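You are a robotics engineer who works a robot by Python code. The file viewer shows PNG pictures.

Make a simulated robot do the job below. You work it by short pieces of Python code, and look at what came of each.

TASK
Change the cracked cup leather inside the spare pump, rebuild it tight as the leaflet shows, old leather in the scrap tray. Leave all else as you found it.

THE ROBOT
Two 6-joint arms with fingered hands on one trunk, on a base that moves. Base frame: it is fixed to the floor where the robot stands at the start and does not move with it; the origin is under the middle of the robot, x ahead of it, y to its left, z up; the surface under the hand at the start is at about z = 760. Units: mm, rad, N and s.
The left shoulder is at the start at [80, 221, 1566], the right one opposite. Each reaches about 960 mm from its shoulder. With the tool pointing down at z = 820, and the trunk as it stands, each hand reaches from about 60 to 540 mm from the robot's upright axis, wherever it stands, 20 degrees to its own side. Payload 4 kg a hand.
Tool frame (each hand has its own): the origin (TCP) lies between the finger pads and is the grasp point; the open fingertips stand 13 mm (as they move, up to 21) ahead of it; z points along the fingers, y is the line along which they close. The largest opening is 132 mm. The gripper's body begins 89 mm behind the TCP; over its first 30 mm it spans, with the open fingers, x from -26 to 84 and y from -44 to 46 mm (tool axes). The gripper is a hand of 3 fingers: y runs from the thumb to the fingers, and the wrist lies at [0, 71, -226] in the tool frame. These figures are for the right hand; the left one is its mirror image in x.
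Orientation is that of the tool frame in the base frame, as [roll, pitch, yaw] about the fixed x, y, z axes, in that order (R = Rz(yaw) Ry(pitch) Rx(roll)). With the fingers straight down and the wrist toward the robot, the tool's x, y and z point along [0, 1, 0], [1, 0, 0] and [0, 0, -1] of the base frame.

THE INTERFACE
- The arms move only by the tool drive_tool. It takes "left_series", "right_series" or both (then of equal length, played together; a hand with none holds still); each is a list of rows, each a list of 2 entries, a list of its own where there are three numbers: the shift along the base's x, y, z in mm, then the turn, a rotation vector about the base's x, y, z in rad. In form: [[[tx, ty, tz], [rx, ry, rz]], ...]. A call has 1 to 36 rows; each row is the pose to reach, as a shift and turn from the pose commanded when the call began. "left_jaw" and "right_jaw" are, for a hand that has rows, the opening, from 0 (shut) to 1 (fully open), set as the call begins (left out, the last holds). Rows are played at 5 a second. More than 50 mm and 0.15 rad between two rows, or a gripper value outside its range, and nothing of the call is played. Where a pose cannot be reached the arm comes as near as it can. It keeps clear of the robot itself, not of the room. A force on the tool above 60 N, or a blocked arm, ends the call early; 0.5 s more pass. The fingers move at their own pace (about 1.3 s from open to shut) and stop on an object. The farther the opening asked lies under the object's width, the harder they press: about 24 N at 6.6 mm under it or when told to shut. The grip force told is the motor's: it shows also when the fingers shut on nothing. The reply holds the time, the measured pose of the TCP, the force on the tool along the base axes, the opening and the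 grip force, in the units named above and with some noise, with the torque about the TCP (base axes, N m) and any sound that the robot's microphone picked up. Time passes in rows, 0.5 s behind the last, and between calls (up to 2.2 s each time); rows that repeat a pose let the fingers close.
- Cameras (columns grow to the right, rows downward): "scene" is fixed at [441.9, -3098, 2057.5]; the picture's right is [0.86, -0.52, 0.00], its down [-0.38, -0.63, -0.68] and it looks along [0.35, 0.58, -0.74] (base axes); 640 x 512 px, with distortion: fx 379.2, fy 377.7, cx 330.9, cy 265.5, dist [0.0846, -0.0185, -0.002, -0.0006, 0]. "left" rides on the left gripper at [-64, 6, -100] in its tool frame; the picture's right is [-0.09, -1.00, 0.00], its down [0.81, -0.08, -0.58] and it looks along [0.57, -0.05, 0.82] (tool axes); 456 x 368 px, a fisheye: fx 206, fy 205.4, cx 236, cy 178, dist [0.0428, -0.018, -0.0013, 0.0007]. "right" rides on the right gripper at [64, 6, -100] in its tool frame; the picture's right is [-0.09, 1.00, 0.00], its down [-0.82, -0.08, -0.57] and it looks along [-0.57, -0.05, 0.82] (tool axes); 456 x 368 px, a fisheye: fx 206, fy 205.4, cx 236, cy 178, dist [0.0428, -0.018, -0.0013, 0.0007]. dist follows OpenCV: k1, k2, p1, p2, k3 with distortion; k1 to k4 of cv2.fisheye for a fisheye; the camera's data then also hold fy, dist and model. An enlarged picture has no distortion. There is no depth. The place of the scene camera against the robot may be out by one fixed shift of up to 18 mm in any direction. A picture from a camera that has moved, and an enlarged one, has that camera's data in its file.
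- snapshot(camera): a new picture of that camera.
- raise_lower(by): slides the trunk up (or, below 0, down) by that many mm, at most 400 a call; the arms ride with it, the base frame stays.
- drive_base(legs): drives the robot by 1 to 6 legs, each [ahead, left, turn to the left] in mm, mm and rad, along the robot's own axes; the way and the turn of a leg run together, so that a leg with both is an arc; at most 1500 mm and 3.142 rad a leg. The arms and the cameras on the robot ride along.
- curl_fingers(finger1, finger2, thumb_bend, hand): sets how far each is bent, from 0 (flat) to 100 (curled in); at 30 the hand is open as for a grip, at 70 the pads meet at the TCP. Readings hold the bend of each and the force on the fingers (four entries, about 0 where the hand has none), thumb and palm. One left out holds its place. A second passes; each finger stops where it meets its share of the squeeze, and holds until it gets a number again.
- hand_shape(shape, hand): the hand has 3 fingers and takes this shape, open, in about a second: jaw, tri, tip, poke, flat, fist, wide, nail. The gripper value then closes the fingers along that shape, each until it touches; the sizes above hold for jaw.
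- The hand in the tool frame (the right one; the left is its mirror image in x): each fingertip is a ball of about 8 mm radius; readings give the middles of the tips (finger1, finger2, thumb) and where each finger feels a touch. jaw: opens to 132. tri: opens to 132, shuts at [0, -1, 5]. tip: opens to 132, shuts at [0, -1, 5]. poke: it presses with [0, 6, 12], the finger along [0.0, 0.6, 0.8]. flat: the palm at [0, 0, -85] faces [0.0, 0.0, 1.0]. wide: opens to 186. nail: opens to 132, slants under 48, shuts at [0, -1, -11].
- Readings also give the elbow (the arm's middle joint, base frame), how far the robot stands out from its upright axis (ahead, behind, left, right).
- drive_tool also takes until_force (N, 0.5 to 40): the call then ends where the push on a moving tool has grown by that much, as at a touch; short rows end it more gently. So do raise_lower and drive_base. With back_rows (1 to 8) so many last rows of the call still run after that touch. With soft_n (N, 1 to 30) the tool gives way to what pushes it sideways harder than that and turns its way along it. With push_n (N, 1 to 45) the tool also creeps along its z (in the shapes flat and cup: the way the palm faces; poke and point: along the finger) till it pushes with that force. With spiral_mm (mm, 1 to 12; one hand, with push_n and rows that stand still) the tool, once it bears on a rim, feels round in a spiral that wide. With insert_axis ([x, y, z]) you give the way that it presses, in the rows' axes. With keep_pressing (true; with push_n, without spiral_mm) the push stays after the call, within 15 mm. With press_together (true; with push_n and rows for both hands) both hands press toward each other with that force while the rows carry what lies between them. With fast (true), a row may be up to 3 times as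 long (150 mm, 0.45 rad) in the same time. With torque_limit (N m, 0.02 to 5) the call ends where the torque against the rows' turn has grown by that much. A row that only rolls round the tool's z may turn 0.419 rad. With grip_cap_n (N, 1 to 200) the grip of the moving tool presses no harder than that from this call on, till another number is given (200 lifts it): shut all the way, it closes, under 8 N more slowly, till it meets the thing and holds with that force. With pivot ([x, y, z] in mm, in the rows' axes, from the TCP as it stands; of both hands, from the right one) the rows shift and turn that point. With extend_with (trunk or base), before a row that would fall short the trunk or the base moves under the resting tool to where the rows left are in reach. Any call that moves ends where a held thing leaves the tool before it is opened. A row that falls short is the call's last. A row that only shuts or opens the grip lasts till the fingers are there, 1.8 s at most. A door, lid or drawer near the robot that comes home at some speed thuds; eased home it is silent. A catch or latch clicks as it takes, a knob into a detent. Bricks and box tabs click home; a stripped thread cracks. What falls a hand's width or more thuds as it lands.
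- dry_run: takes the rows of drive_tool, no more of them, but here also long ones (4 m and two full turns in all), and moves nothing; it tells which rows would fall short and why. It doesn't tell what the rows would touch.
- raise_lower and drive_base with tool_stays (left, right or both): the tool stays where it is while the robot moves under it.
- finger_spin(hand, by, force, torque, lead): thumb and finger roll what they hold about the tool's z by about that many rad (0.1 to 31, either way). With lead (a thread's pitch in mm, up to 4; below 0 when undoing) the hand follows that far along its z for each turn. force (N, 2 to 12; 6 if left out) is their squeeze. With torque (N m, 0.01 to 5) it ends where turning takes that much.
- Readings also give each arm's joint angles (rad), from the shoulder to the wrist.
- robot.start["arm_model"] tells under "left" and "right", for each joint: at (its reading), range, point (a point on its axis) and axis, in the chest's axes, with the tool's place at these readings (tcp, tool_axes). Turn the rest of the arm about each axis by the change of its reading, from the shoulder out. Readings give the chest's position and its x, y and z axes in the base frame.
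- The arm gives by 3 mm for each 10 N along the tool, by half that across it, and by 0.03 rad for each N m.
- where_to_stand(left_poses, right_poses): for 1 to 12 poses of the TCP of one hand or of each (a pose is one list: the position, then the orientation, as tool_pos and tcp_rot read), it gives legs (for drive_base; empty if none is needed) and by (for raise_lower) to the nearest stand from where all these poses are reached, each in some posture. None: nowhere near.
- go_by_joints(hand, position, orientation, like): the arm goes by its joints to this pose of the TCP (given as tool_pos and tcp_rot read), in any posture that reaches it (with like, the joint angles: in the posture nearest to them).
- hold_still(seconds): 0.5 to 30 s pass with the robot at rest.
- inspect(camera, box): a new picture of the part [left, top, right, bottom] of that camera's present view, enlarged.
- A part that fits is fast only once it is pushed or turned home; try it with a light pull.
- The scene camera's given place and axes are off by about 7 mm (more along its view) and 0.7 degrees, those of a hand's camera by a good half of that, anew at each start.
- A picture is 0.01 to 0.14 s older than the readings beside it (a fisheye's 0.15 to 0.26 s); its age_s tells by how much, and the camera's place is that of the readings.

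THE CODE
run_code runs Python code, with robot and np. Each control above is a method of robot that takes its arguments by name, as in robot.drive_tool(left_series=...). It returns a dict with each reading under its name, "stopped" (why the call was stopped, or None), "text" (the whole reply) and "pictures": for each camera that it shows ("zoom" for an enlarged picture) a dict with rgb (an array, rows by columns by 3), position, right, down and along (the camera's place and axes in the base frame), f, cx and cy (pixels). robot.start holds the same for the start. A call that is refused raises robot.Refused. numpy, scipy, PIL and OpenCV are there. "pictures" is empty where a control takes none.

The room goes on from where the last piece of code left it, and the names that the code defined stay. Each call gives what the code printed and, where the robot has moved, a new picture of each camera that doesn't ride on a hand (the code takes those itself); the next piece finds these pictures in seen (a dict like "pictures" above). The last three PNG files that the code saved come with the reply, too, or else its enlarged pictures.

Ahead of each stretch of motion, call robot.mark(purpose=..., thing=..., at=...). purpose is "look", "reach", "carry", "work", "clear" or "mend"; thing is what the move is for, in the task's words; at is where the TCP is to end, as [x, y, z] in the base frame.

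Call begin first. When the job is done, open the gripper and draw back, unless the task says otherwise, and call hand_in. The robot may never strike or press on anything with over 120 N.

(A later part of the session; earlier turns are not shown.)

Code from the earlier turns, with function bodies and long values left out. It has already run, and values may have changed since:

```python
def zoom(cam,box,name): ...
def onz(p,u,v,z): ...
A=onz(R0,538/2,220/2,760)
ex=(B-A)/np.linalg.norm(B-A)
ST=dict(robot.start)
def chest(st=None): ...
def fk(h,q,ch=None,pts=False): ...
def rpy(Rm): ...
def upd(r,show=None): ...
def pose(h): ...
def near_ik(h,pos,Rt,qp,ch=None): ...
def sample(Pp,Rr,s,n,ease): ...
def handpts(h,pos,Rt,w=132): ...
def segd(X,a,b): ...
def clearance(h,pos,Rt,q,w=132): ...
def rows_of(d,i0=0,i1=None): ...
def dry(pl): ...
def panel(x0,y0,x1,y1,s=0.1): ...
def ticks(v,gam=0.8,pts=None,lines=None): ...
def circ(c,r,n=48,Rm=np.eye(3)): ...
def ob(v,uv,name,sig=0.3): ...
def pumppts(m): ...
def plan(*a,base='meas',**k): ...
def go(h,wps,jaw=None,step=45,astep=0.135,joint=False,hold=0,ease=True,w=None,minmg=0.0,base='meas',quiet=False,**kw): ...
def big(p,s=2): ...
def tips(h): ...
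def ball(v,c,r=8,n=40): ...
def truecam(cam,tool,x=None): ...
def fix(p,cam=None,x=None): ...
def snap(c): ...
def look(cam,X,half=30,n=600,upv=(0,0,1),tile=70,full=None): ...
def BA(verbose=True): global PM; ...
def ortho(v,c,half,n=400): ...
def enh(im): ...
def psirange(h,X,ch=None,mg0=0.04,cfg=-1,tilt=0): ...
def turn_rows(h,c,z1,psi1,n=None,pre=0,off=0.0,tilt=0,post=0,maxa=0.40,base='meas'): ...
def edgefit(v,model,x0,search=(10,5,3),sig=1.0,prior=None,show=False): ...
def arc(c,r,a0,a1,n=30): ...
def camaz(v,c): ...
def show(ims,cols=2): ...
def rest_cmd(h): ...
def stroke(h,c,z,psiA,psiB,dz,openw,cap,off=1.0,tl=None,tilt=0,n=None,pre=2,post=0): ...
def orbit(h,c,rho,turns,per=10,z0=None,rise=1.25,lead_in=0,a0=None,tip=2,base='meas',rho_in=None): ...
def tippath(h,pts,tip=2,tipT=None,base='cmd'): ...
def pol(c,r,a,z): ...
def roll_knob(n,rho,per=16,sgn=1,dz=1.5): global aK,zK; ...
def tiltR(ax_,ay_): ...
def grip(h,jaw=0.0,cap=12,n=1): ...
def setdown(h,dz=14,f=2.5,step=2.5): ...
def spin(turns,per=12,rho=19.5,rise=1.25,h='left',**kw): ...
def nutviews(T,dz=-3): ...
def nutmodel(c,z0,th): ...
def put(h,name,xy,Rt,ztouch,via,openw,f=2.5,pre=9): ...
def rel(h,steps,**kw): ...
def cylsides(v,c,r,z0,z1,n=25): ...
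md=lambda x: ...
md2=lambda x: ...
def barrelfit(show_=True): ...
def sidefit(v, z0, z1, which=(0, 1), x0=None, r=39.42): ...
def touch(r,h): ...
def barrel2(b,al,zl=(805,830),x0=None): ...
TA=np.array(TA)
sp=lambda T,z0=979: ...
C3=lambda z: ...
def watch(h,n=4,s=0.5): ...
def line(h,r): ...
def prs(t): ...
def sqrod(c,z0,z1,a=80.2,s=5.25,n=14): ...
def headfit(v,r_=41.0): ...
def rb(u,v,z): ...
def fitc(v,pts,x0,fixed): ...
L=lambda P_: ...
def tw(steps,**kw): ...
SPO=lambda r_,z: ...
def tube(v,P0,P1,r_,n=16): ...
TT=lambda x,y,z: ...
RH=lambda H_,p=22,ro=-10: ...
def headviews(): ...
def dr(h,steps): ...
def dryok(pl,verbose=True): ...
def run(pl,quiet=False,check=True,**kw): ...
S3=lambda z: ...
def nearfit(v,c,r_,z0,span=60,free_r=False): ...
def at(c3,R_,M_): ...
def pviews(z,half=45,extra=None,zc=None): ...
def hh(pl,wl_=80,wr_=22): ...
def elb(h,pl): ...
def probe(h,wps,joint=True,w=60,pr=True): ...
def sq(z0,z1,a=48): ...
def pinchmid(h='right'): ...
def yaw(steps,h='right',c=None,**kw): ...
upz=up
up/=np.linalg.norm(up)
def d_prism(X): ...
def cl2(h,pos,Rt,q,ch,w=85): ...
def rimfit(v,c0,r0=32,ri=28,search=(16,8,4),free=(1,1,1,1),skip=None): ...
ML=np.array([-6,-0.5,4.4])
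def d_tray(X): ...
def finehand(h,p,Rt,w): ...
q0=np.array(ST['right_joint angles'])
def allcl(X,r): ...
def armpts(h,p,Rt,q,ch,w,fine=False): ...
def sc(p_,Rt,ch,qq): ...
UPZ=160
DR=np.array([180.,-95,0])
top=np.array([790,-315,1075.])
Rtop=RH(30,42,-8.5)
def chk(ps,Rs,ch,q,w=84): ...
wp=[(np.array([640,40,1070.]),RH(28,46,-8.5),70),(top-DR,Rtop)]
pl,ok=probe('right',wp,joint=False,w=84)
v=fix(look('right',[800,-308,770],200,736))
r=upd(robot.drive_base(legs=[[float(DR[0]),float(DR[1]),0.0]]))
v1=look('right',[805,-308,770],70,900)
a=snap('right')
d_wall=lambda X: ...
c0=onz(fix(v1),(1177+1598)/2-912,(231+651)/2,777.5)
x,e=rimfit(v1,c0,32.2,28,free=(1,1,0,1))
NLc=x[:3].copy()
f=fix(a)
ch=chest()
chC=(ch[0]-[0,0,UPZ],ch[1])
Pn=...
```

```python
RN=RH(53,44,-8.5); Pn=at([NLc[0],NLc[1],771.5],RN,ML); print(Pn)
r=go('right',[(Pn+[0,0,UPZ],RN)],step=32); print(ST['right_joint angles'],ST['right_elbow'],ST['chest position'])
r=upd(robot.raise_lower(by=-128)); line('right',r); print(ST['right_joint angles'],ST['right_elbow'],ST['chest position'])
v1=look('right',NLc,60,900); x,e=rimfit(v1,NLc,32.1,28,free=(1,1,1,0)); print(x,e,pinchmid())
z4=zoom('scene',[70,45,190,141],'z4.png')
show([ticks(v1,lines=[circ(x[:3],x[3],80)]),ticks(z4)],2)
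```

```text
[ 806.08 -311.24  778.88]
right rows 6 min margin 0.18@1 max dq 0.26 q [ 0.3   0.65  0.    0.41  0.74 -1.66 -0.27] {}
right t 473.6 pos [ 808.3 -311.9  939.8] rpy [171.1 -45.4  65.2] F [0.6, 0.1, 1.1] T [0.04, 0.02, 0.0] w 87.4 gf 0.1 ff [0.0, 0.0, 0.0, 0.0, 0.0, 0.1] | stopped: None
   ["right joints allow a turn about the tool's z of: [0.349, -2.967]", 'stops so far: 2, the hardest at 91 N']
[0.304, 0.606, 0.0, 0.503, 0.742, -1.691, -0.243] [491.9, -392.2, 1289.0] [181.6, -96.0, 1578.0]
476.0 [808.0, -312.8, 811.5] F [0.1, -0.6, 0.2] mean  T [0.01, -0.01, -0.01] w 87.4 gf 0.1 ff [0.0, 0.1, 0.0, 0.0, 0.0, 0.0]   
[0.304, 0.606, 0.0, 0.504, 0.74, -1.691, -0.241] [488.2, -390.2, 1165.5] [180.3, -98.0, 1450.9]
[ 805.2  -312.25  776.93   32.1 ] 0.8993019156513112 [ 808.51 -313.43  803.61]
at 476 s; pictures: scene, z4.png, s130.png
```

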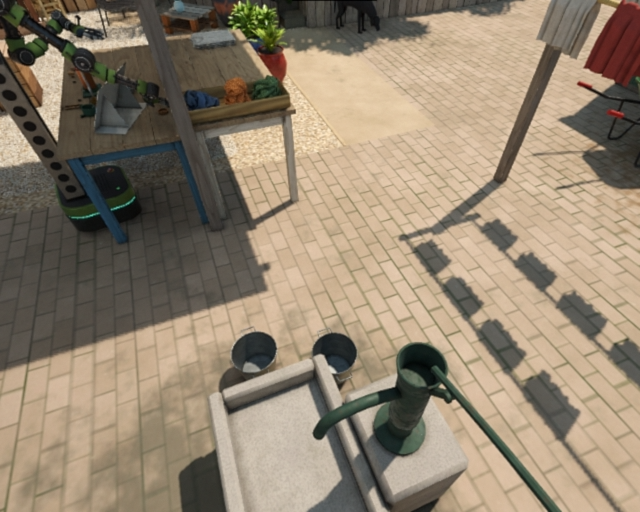

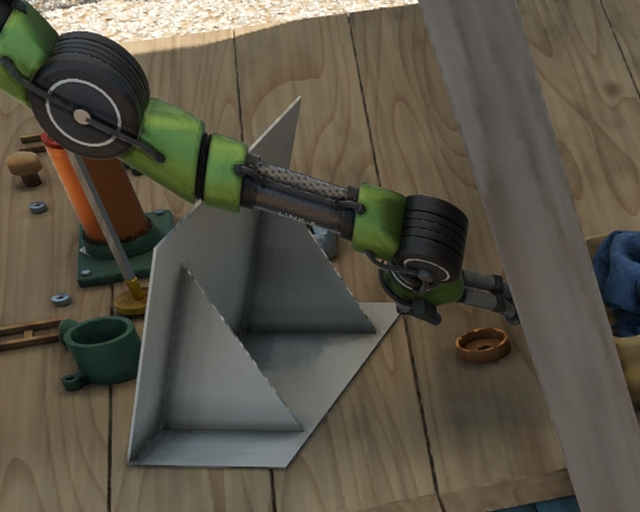

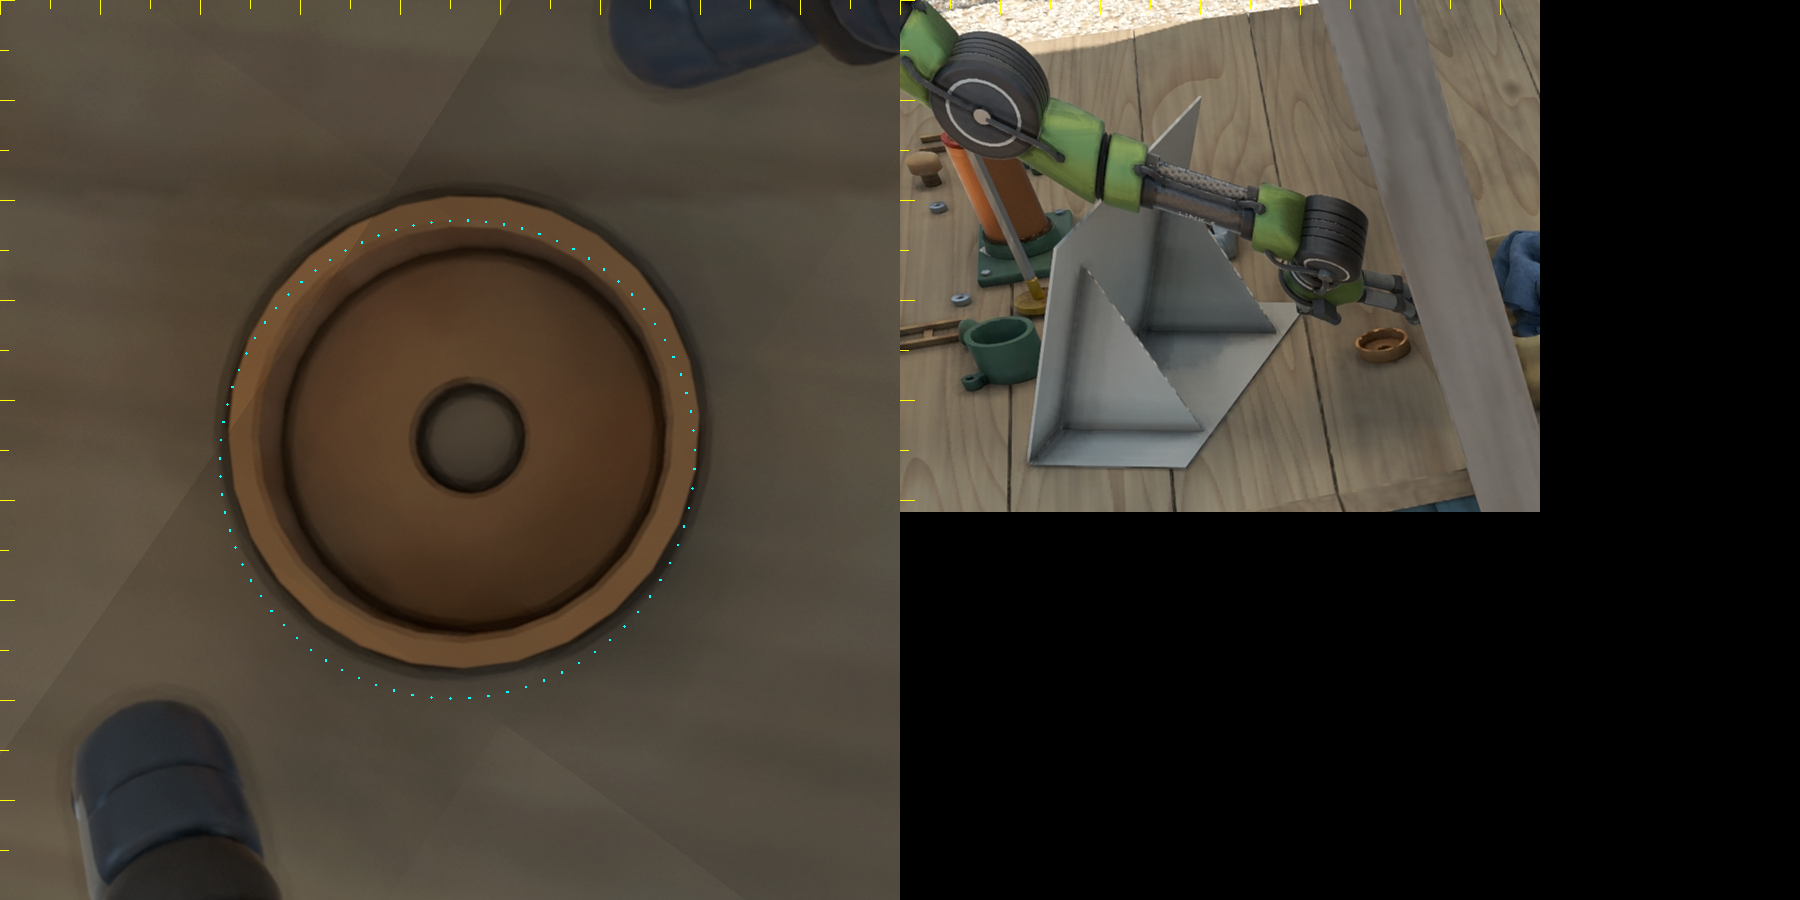

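```python
c0=onz(fix(v1),463,431.5,777.5); x,e=rimfit(v1,c0,32.0,27.8,search=(6,4,3),free=(1,1,1,0)); print(c0,x,e,pinchmid())
x2,e=rimfit(v1,c0,32.0,27.8,search=(6,4,3),free=(1,1,0,1)); print(x2,e)
ch=chest(); q=np.array(ST['right_joint angles']); p_,R_=pose('right')
for dz in (0,-16,-32):
    chx=(ch[0]+[0,0,dz],ch[1]); print(dz,allcl(*armpts('right',p_+[0,0,dz],R_,q,chx,87,True)))
J=fk('right',q,pts=True)[2]; print(np.round(J))
Ls=np.array([J[2]+(J[4]-J[2])*u for u in np.linspace(0,1,12)]); print(d_prism(Ls).round(0),d_prism(Ls-[0,0,32]).round(0))
print(near_ik('right',p_+[0,0,-16],R_,q), near_ik('right',p_+[0,0,-8],R_,q))
```

```text
[ 808.15 -314.08  777.5 ] [ 809.08 -312.91  775.72   32.  ] 0.3446818827395992 [ 808.51 -313.43  803.61]
[ 808.85 -313.19  777.5    31.65] 0.37649036931247143
0 {'leaf': 53, 'wall': 26, 'rodA': 524, 'rodB': 624, 'piston': 412}
-16 {'leaf': 39, 'wall': 26, 'rodA': 519, 'rodB': 624, 'piston': 407}
-32 {'leaf': 25, 'wall': 26, 'rodA': 516, 'rodB': 624, 'piston': 402}
[[ 255. -321. 1554.]
 [ 255. -321. 1451.]
 [ 489. -394. 1164.]
 [ 566. -418. 1082.]
 [ 765. -481.  979.]
 [ 750. -427.  936.]]
[146. 126. 110. 101. 101. 110. 125. 146. 168. 191. 214. 236.] [115.  94.  79.  73.  80.  97. 119. 141. 164. 187. 209. 232.]
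(None, -9) (None, -9)
at 476 s; pictures: none, as the robot has not moved
```

```python
r=upd(robot.raise_lower(by=-31.5,until_force=4)); line('right',r); print(tips('right'))
v1=look('right',[809,-313,775],60,900); c0=[809,-313,776]; x,e=rimfit(v1,c0,32.0,27.8,search=(12,6,3),free=(1,1,1,0)); print(x,e,pinchmid())
z4=zoom('scene',[130,90,190,138],'z4.png')
show([ticks(v1,lines=[circ(x[:3],x[3],80)]+[ball(v1,t) for t in tips('right')]),ticks(z4)],2)
```

```text
478.5 [806.8, -312.2, 780.4] F [0.1, -0.6, -1.1] mean  T [0.01, 0.02, 0.03] w 87.4 gf 0.1 ff [0.0, 0.0, 0.0, 0.0, 0.0, 0.0]   
[[ 856.73 -326.92  789.4 ]
 [ 849.6  -342.75  772.82]
 [ 765.02 -282.92  772.21]]
[ 808.   -312.24  774.89   32.  ] 0.3845565432128991 [ 807.31 -312.83  772.51]
at 478 s; pictures: scene, z4.png, s131.png
```

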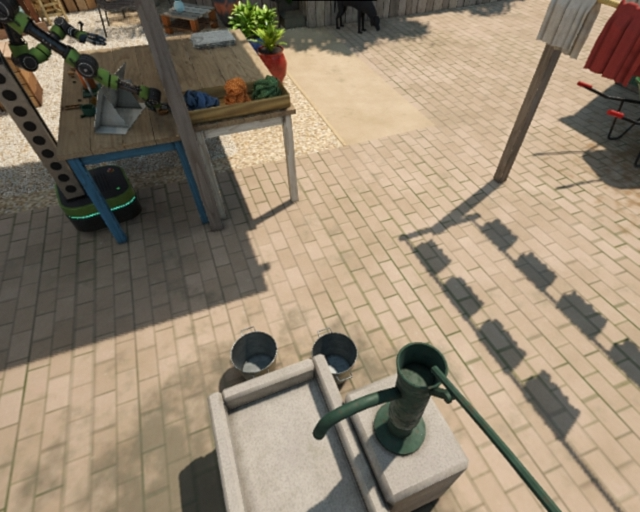

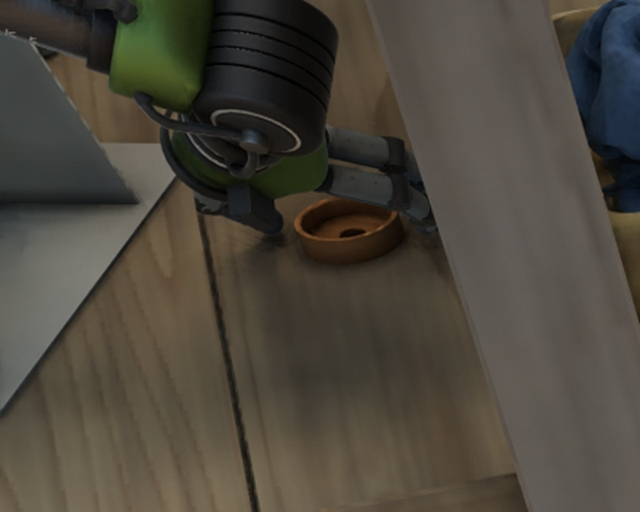

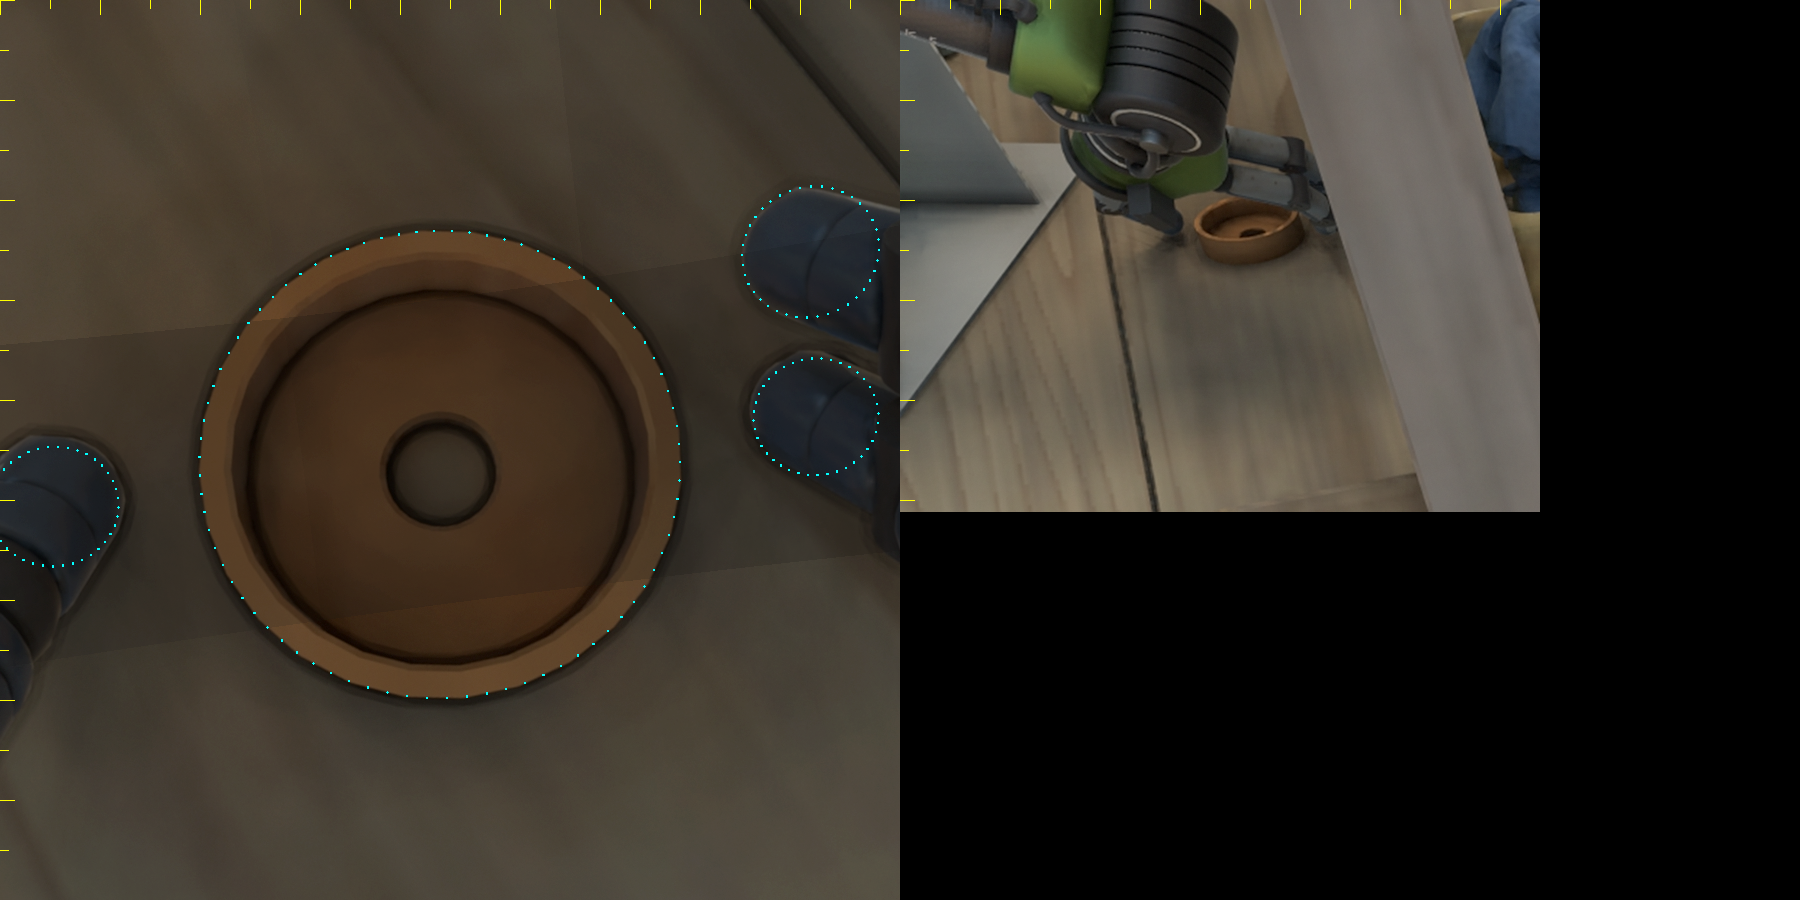

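```python
r=upd(robot.drive_tool(right_series=[[[0.6,0.5,-2.5],[0,0,0]]]*5,right_jaw=52/132,grip_cap_n=7)); line('right',r); print(tips('right'))
v1=look('right',[809,-313,775],60,900); c0=[808,-312.2,775]; x,e=rimfit(v1,c0,32.0,27.8,search=(12,6,3),free=(1,1,1,0)); print(x,e,pinchmid())
show([ticks(v1,lines=[circ(x[:3],x[3],80)]+[ball(v1,t) for t in tips('right')])],1)
```

```text
480.0 [808.5, -310.7, 777.5] F [-0.3, 0.0, 0.7] mean [-0.31, -0.02, 0.68] T [-0.01, -0.02, 0.0] w 53.4 gf 6.2 ff [0.0, 5.6, 0.0, 0.0, 5.9, 0.1] [-, [-11.0, 33.8, 6.0], [-1.0, -28.6, 3.7]]  
[[ 840.28 -315.99  785.45]
 [ 839.36 -334.51  769.26]
 [ 780.33 -289.59  770.41]]
[ 810.01 -312.41  775.72   32.  ] 0.3184515398799932 [ 809.84 -312.05  769.84]
at 480 s; pictures: scene, s132.png
```

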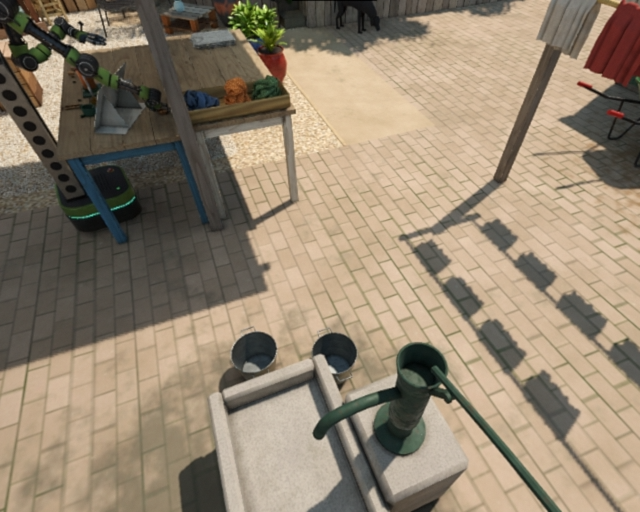

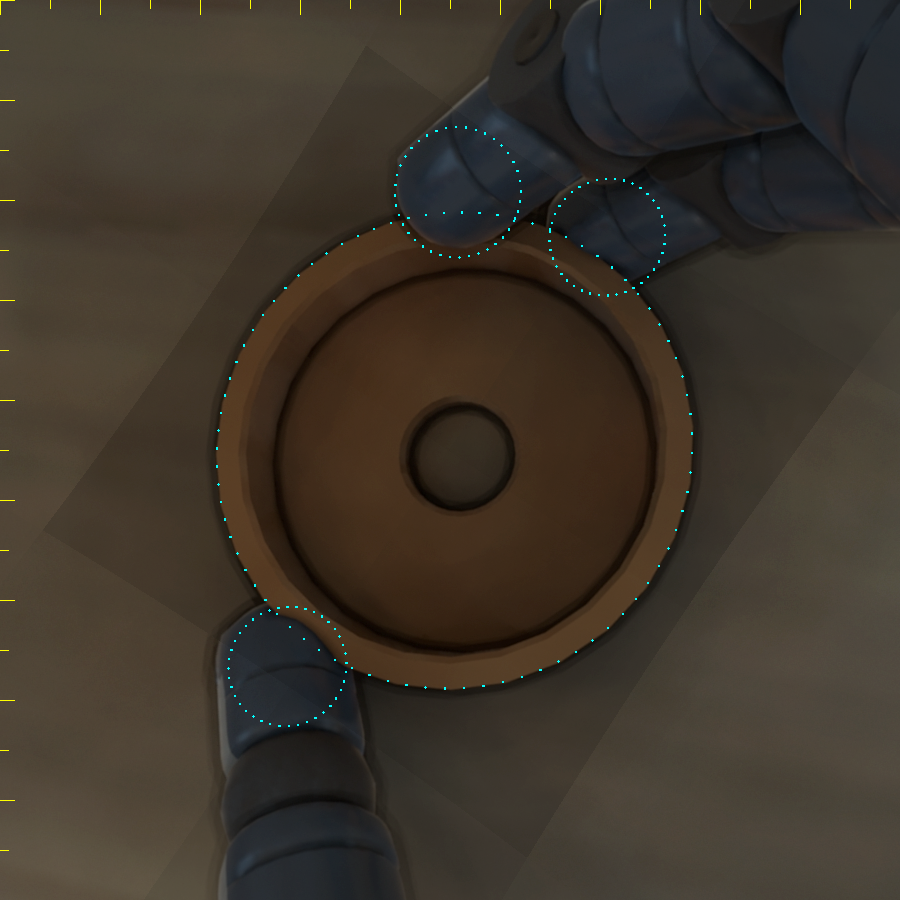

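```python
robot.mark(purpose='carry',thing='new cup leather',at=[455,53,789])
r=upd(robot.raise_lower(by=UPZ)); line('right',r); print(ST['chest position'])
v1=look('right',pinchmid(),55,700)
assert ST['right_finger forces'][4]>3
top2=np.array([790,-315,1085.]); Rtop2=RH(28,42,-8.5)
r=go('right',[(top2,Rtop2)],step=35); line('right',r)
v2=look('right',pinchmid(),55,700); show([ticks(v1),ticks(v2)],2)
```

```text
482.6 [808.6, -311.6, 936.9] F [0.8, 0.1, -0.5] mean  T [-0.05, 0.01, 0.02] w 53.3 gf 5.1 ff [0.0, 5.2, 0.0, 0.0, 5.2, 0.0] [-, [-10.3, 32.7, 6.5], [-0.5, -28.8, 3.5]]  
[180.8, -95.9, 1577.5]
right rows 6 min margin 0.20@2 max dq 0.31 q [ 0.3   0.18  0.    1.59  0.97 -1.78  0.53] {}
right t 484.6 pos [ 787.6 -314.1 1086.4] rpy [171.3 -47.4  40.3] F [-0.6, -0.1, -0.3] T [-0.01, 0.0, -0.01] w 53.8 gf 6.0 ff [0.0, 5.2, 0.1, 0.0, 5.3, 0.1] | stopped: None
   ["right joints allow a turn about the tool's z of: [2.269, -3.491]", 'stops so far: 2, the hardest at 91 N']
484.6 [787.6, -314.1, 1086.4] F [-0.6, -0.1, -0.3] mean  T [-0.01, 0.0, -0.01] w 53.8 gf 6.0 ff [0.0, 5.2, 0.1, 0.0, 5.3, 0.1] [-, [-10.8, 33.0, 4.6], [-1.3, -28.3, 4.0]]
at 485 s; pictures: scene, s133.png
```

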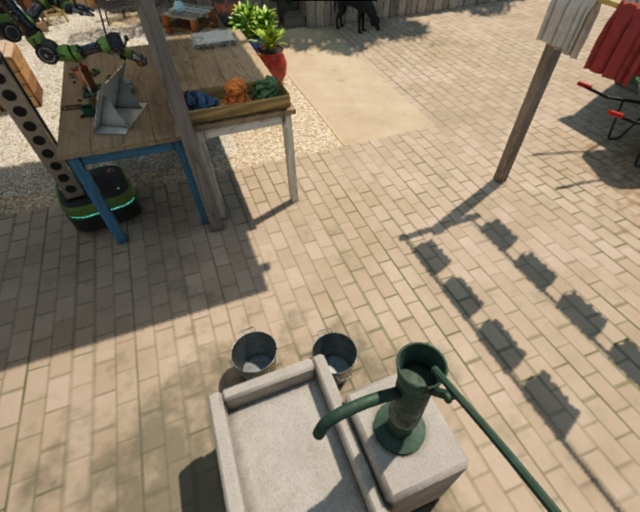

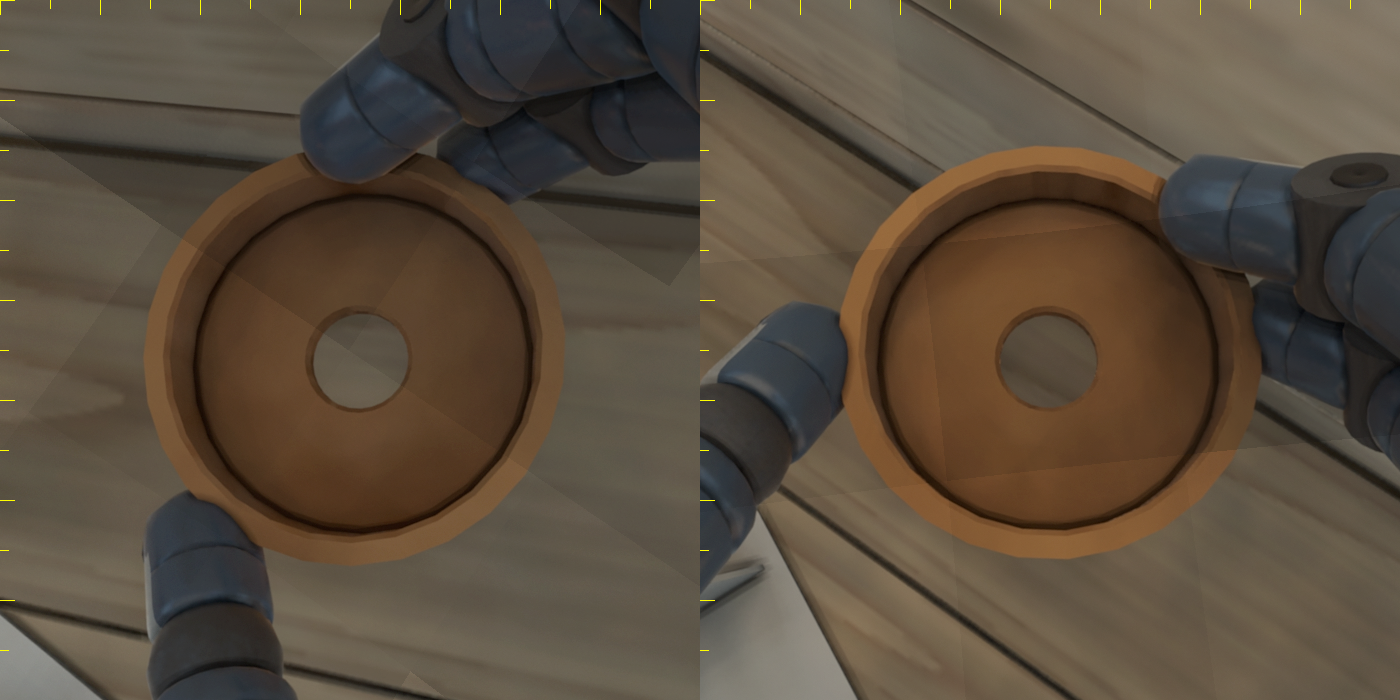

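```python
r=upd(robot.drive_base(legs=[[-179.5,93.5,0.0]])); line('right',r); print(ST['robot x, y, heading'],ST['chest position'],ST['left_tool_pos'])
RT=RH(30,38,-8.5); Ph=at([455.3,52.8,1030],RT,ML); print(Ph)
wp=[(np.array([540,-70,1085.]),RH(29,40,-8.5),80),(Ph+[5,-15,22],RT,15),(Ph,RT)]
pl,ok=probe('right',wp,joint=False,w=54); print(min(hh(pl,26,54))); assert ok
r=go('right',wp); line('right',r)
v1=look('right',pinchmid(),55,900); v3=look('left',S3(1005),60,900)
show([ticks(v1,gam=0.7,pts=[S3(993)],lines=[circ(S3(772),31.5)]),ticks(v3,gam=0.7,pts=[S3(993),TA])],2)
```

```text
487.1 [608.4, -220.7, 1086.5] F [-0.8, 0.0, -0.9] mean  T [-0.02, -0.02, 0.01] w 53.8 gf 5.6 ff [0.0, 5.4, 0.1, 0.2, 5.3, 0.1] [-, [-11.3, 33.0, 5.8], [-1.4, -28.0, 3.8]]  
[-2.6, -3.3, -0.008] [1.3, -3.3, 1577.7] [478.6, 196.6, 1240.9]
[ 455.3    53.26 1037.44]
  ok 9 {'pump': 157, 'rod': 300, 'rodA': 80, 'rodB': 194, 'knob': 493, 'head': 238, 'piston': 35, 'table': 260, 'leaflet': 53} 0.25
134
right rows 9 min margin 0.25@0 max dq 0.12 q [-0.46 -0.22  0.    1.85  0.86 -1.08  0.82] {'piston': 35, 'leaflet': 53}
right t 489.5 pos [ 452.9   53.3 1037.7] rpy [169.5 -51.3  43.4] F [-0.8, 0.6, -0.8] T [-0.02, 0.03, 0.04] w 53.8 gf 5.9 ff [0.0, 5.3, 0.1, 0.0, 5.2, 0.1] | stopped: None
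   ["right joints allow a turn about the tool's z of: [1.222, -4.538]", 'stops so far: 2, the hardest at 91 N']
489.5 [452.9, 53.3, 1037.7] F [-0.8, 0.6, -0.8] mean  T [-0.02, 0.03, 0.04] w 53.8 gf 5.9 ff [0.0, 5.3, 0.1, 0.0, 5.2, 0.1] [-, [-11.7, 33.2, 5.1], [-1.4, -28.9, 4.0]]
at 490 s; pictures: scene, s134.png
```

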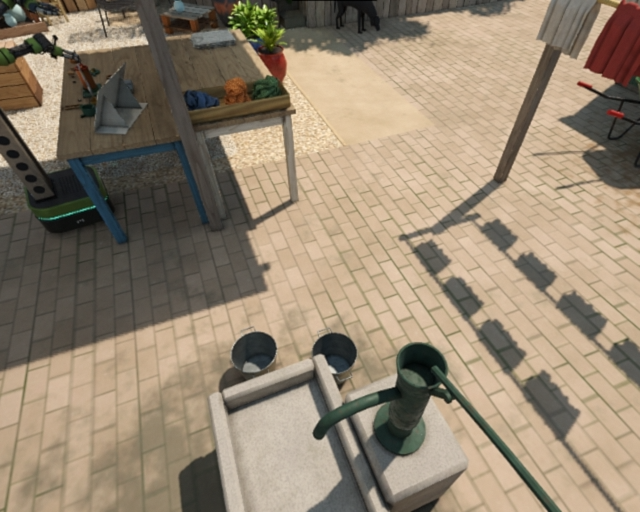

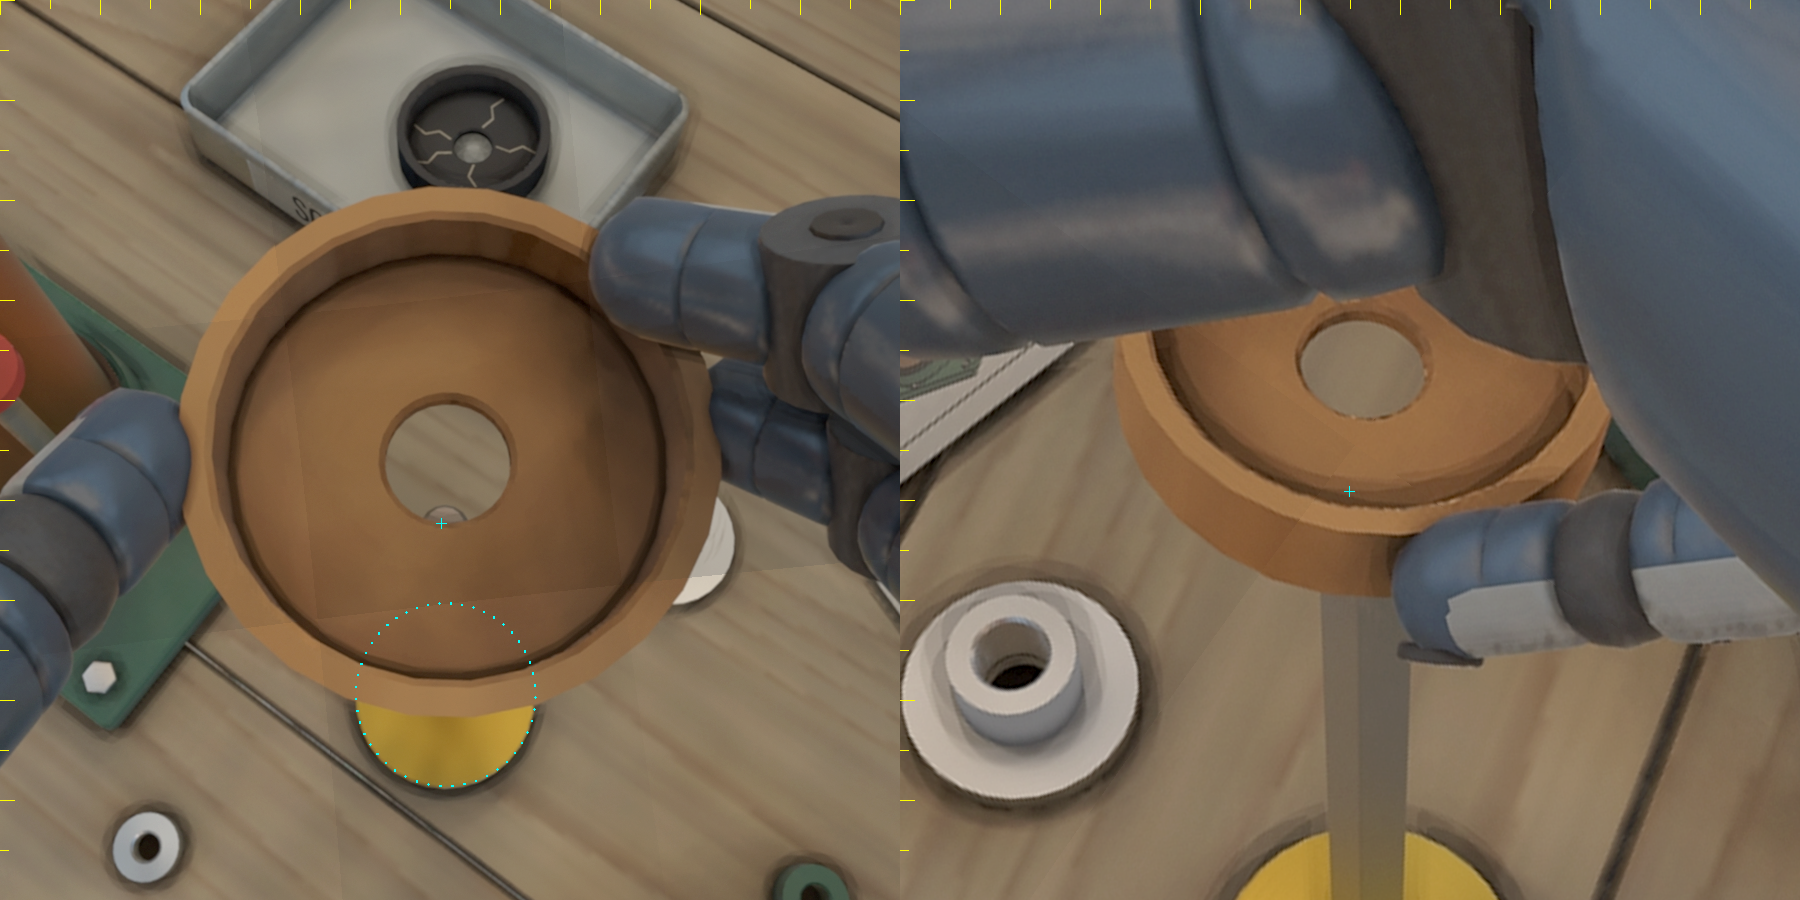

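```python
r=upd(robot.raise_lower(by=-62,until_force=2)); line('right',r)
v1=look('right',pinchmid(),55,900); v3=look('left',S3(975),60,900)
show([ticks(v1,gam=0.7,pts=[S3(993)],lines=[circ(S3(772),31.5)]),ticks(v3,gam=0.7,pts=[S3(993),TA])],2)
```

```text
493.9 [453.5, 53.6, 976.3] F [0.0, 0.4, -1.2] mean  T [0.02, 0.03, 0.0] w 53.8 gf 5.4 ff [0.0, 5.3, 0.1, 0.0, 5.2, 0.1] [-, [-10.3, 33.5, 5.0], [-1.6, -29.6, 4.2]]
at 494 s; pictures: scene, s135.png
```

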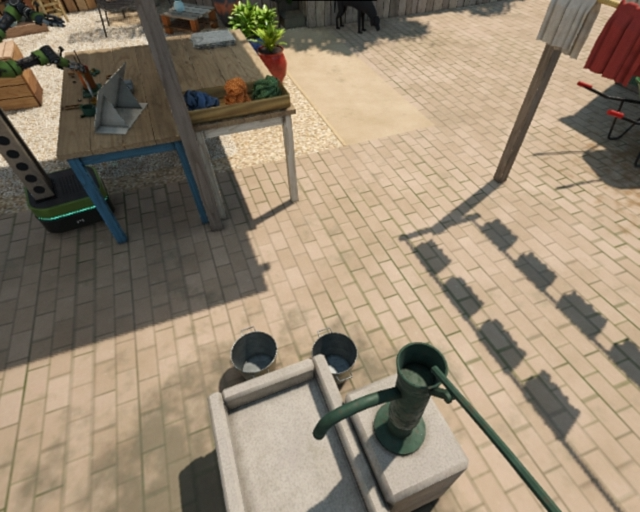

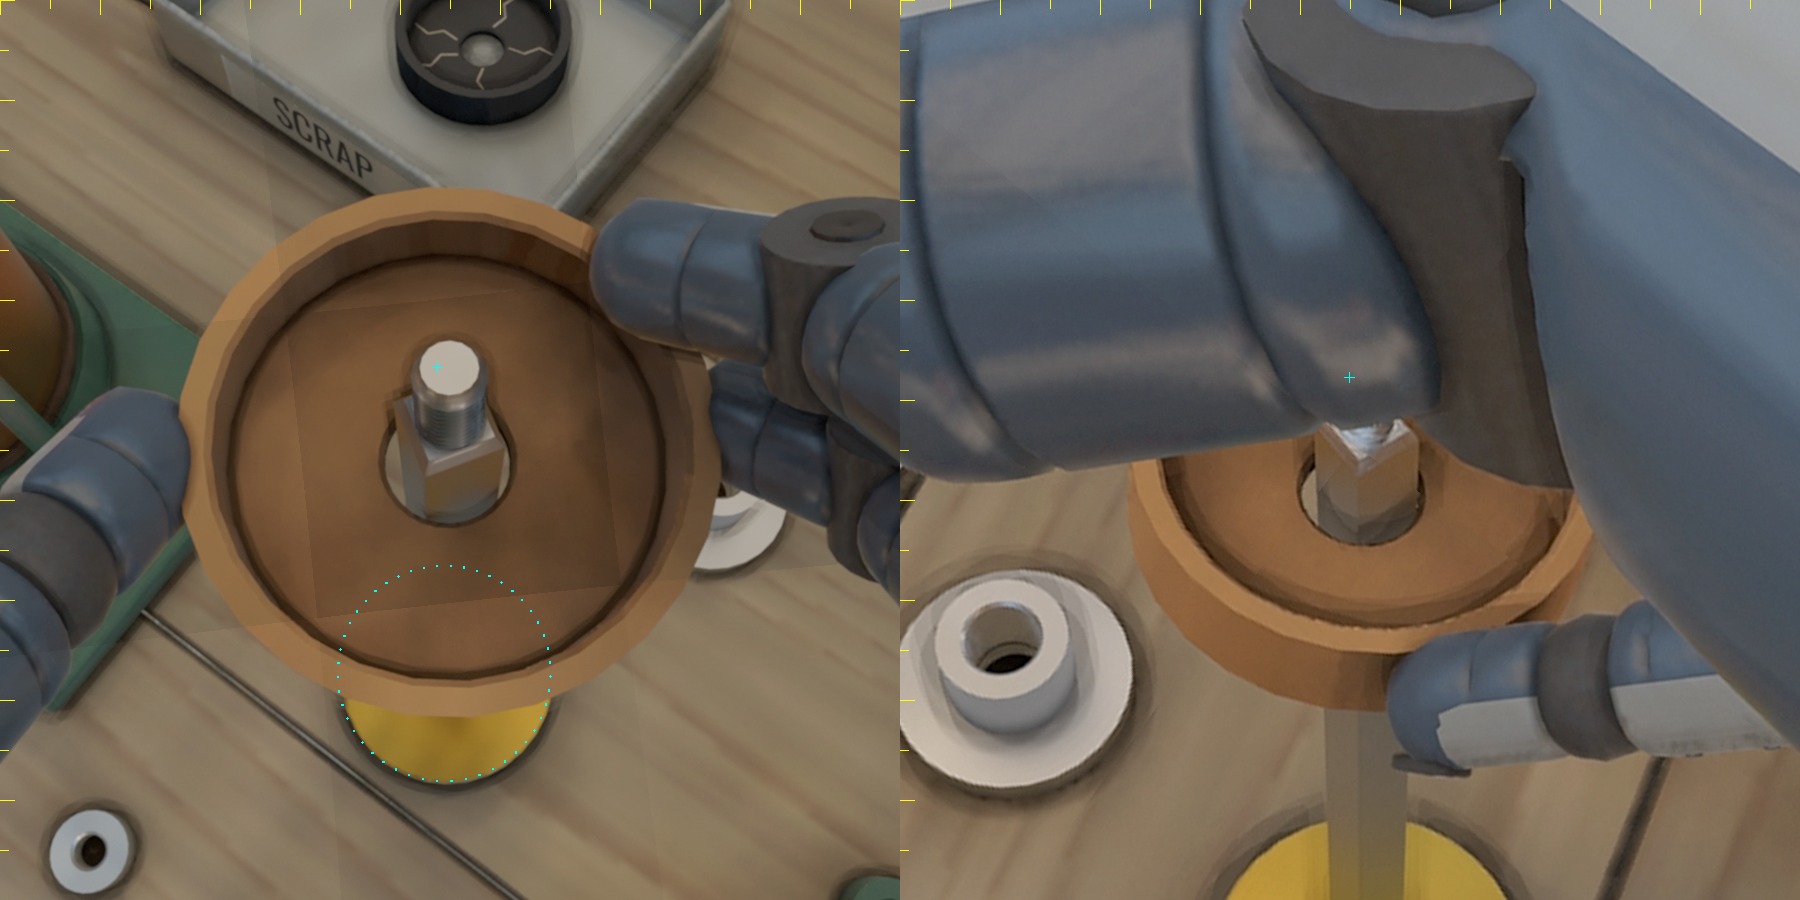

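```python
r=upd(robot.raise_lower(by=-98)); line('right',r); print(ST['chest position'])
p_,R_=pose('right')
r=upd(robot.drive_tool(right_series=[[[0,0,-float(z)],[0,0,0]] for z in (10,24,38,49,55)])); line('right',r)
v1=look('right',pinchmid(),55,900); v3=look('left',S3(800),60,900)
show([ticks(v1,gam=0.7,lines=[circ(S3(772),31.5)]),ticks(v3,gam=0.7)],2)
```

```text
495.5 [451.9, 53.6, 877.4] F [-0.1, -0.2, 0.2] mean  T [0.02, 0.0, 0.0] w 53.8 gf 5.5 ff [0.0, 5.4, 0.0, 0.1, 5.3, 0.0] [-, [-10.7, 33.0, 5.2], [-1.2, -27.3, 4.6]]  
[-0.4, -1.9, 1420.4]
497.1 [453.0, 52.4, 822.6] F [0.0, -0.3, -0.5] mean  T [-0.01, 0.0, -0.02] w 53.8 gf 6.1 ff [0.1, 5.3, 0.0, 0.0, 5.3, 0.0] [-, [-11.5, 32.3, 5.9], [-1.0, -29.2, 3.7]]
at 497 s; pictures: scene, s136.png
```

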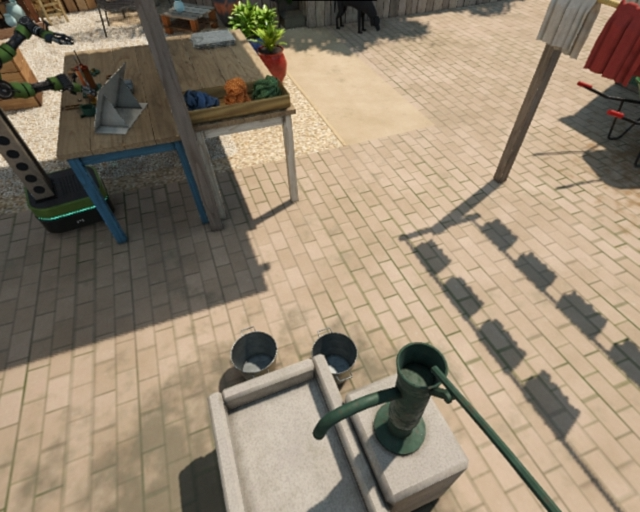

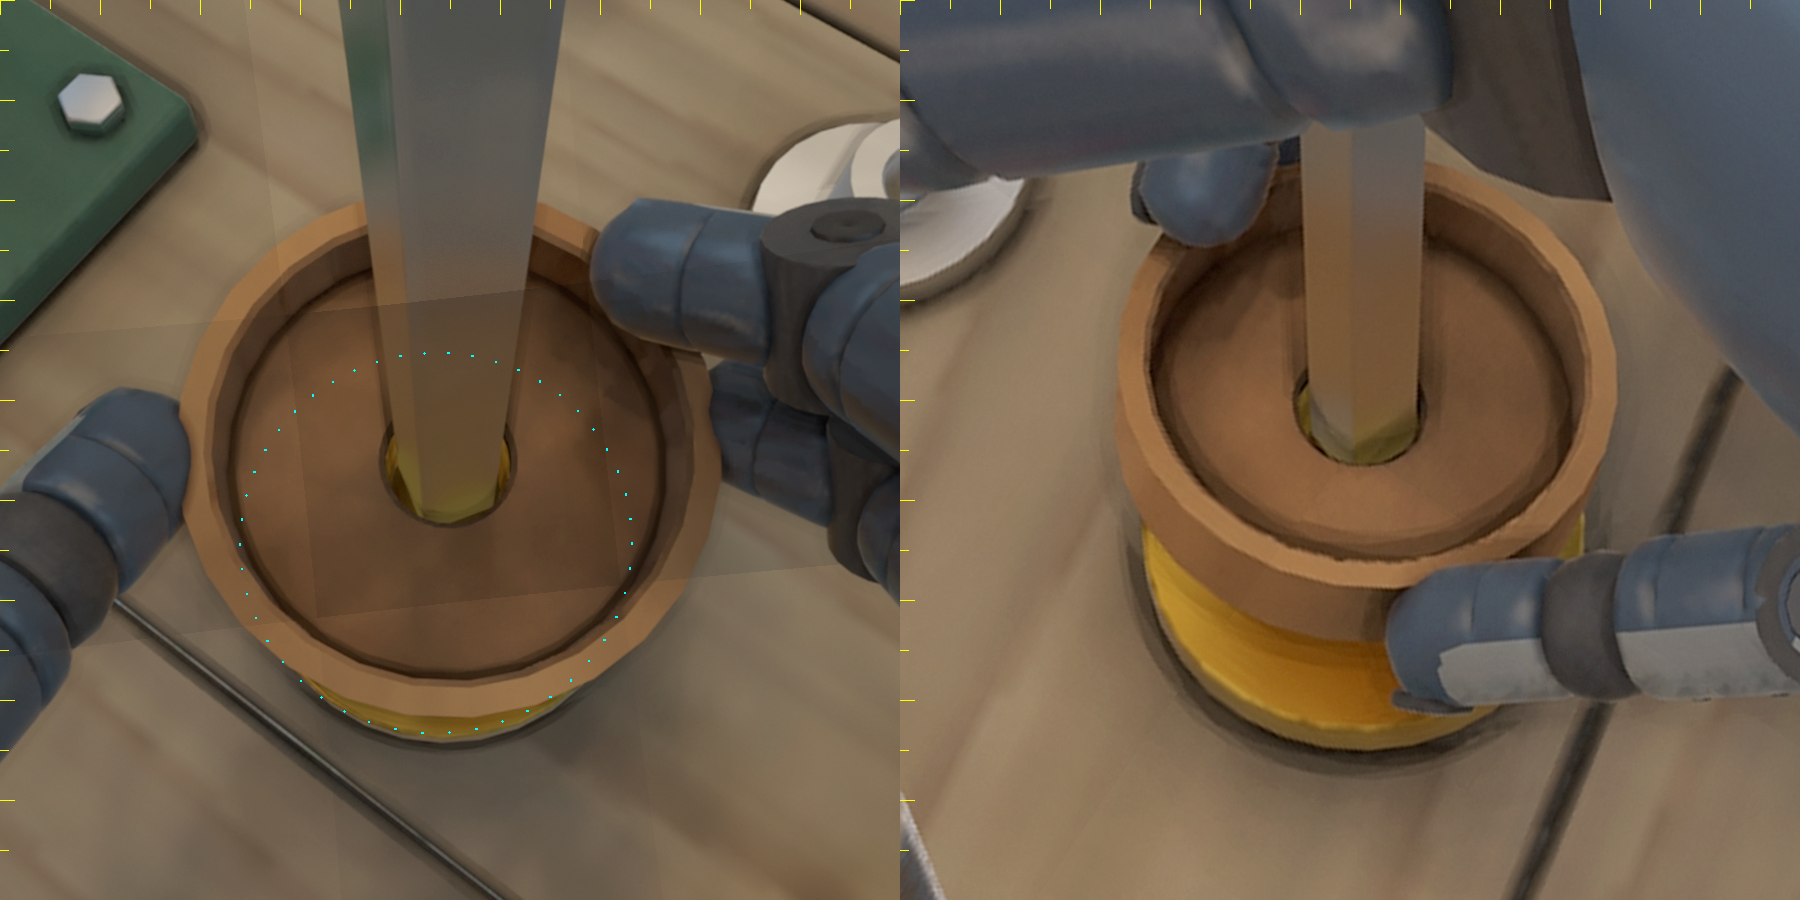

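```python
r=setdown('right',36,f=3,step=4); line('right',r)
v1=look('right',pinchmid(),55,900); v3=look('left',S3(785),60,900)
show([ticks(v1,gam=0.7),ticks(v3,gam=0.7)],2)
```

```text
right t 499.7 pos [454.   52.7 790.3] rpy [169.6 -51.2  43.5] F [0.6, -0.6, -0.1] T [0.0, 0.04, 0.01] w 53.5 gf 6.4 ff [0.0, 4.8, 0.1, 0.1, 4.7, 0.0] | stopped: stopped in row 9 (right hand): the force on the tool changed by as much as was asked; the commanded pose now lies on the row's line, as far along as the tool got
   ["right joints allow a turn about the tool's z of: [1.222, -4.538]", 'stops so far: 2, the hardest at 91 N', "stopped in row 9 (right hand): the force on the tool changed by as much as was asked; the commanded pose now lies on the row's line, as far along as the tool got"]
499.7 [454.0, 52.7, 790.3] F [0.6, -0.6, -0.1] mean  T [0.0, 0.04, 0.01] w 53.5 gf 6.4 ff [0.0, 4.8, 0.1, 0.1, 4.7, 0.0] [-, [-10.6, 32.5, 5.8], [-1.3, -28.7, 4.4]] stopped in row 9 (right hand): the force on the tool changed by as much as was asked; the commanded pose now lies on the row's line, as far along as the tool got
at 500 s; pictures: scene, s137.png
```

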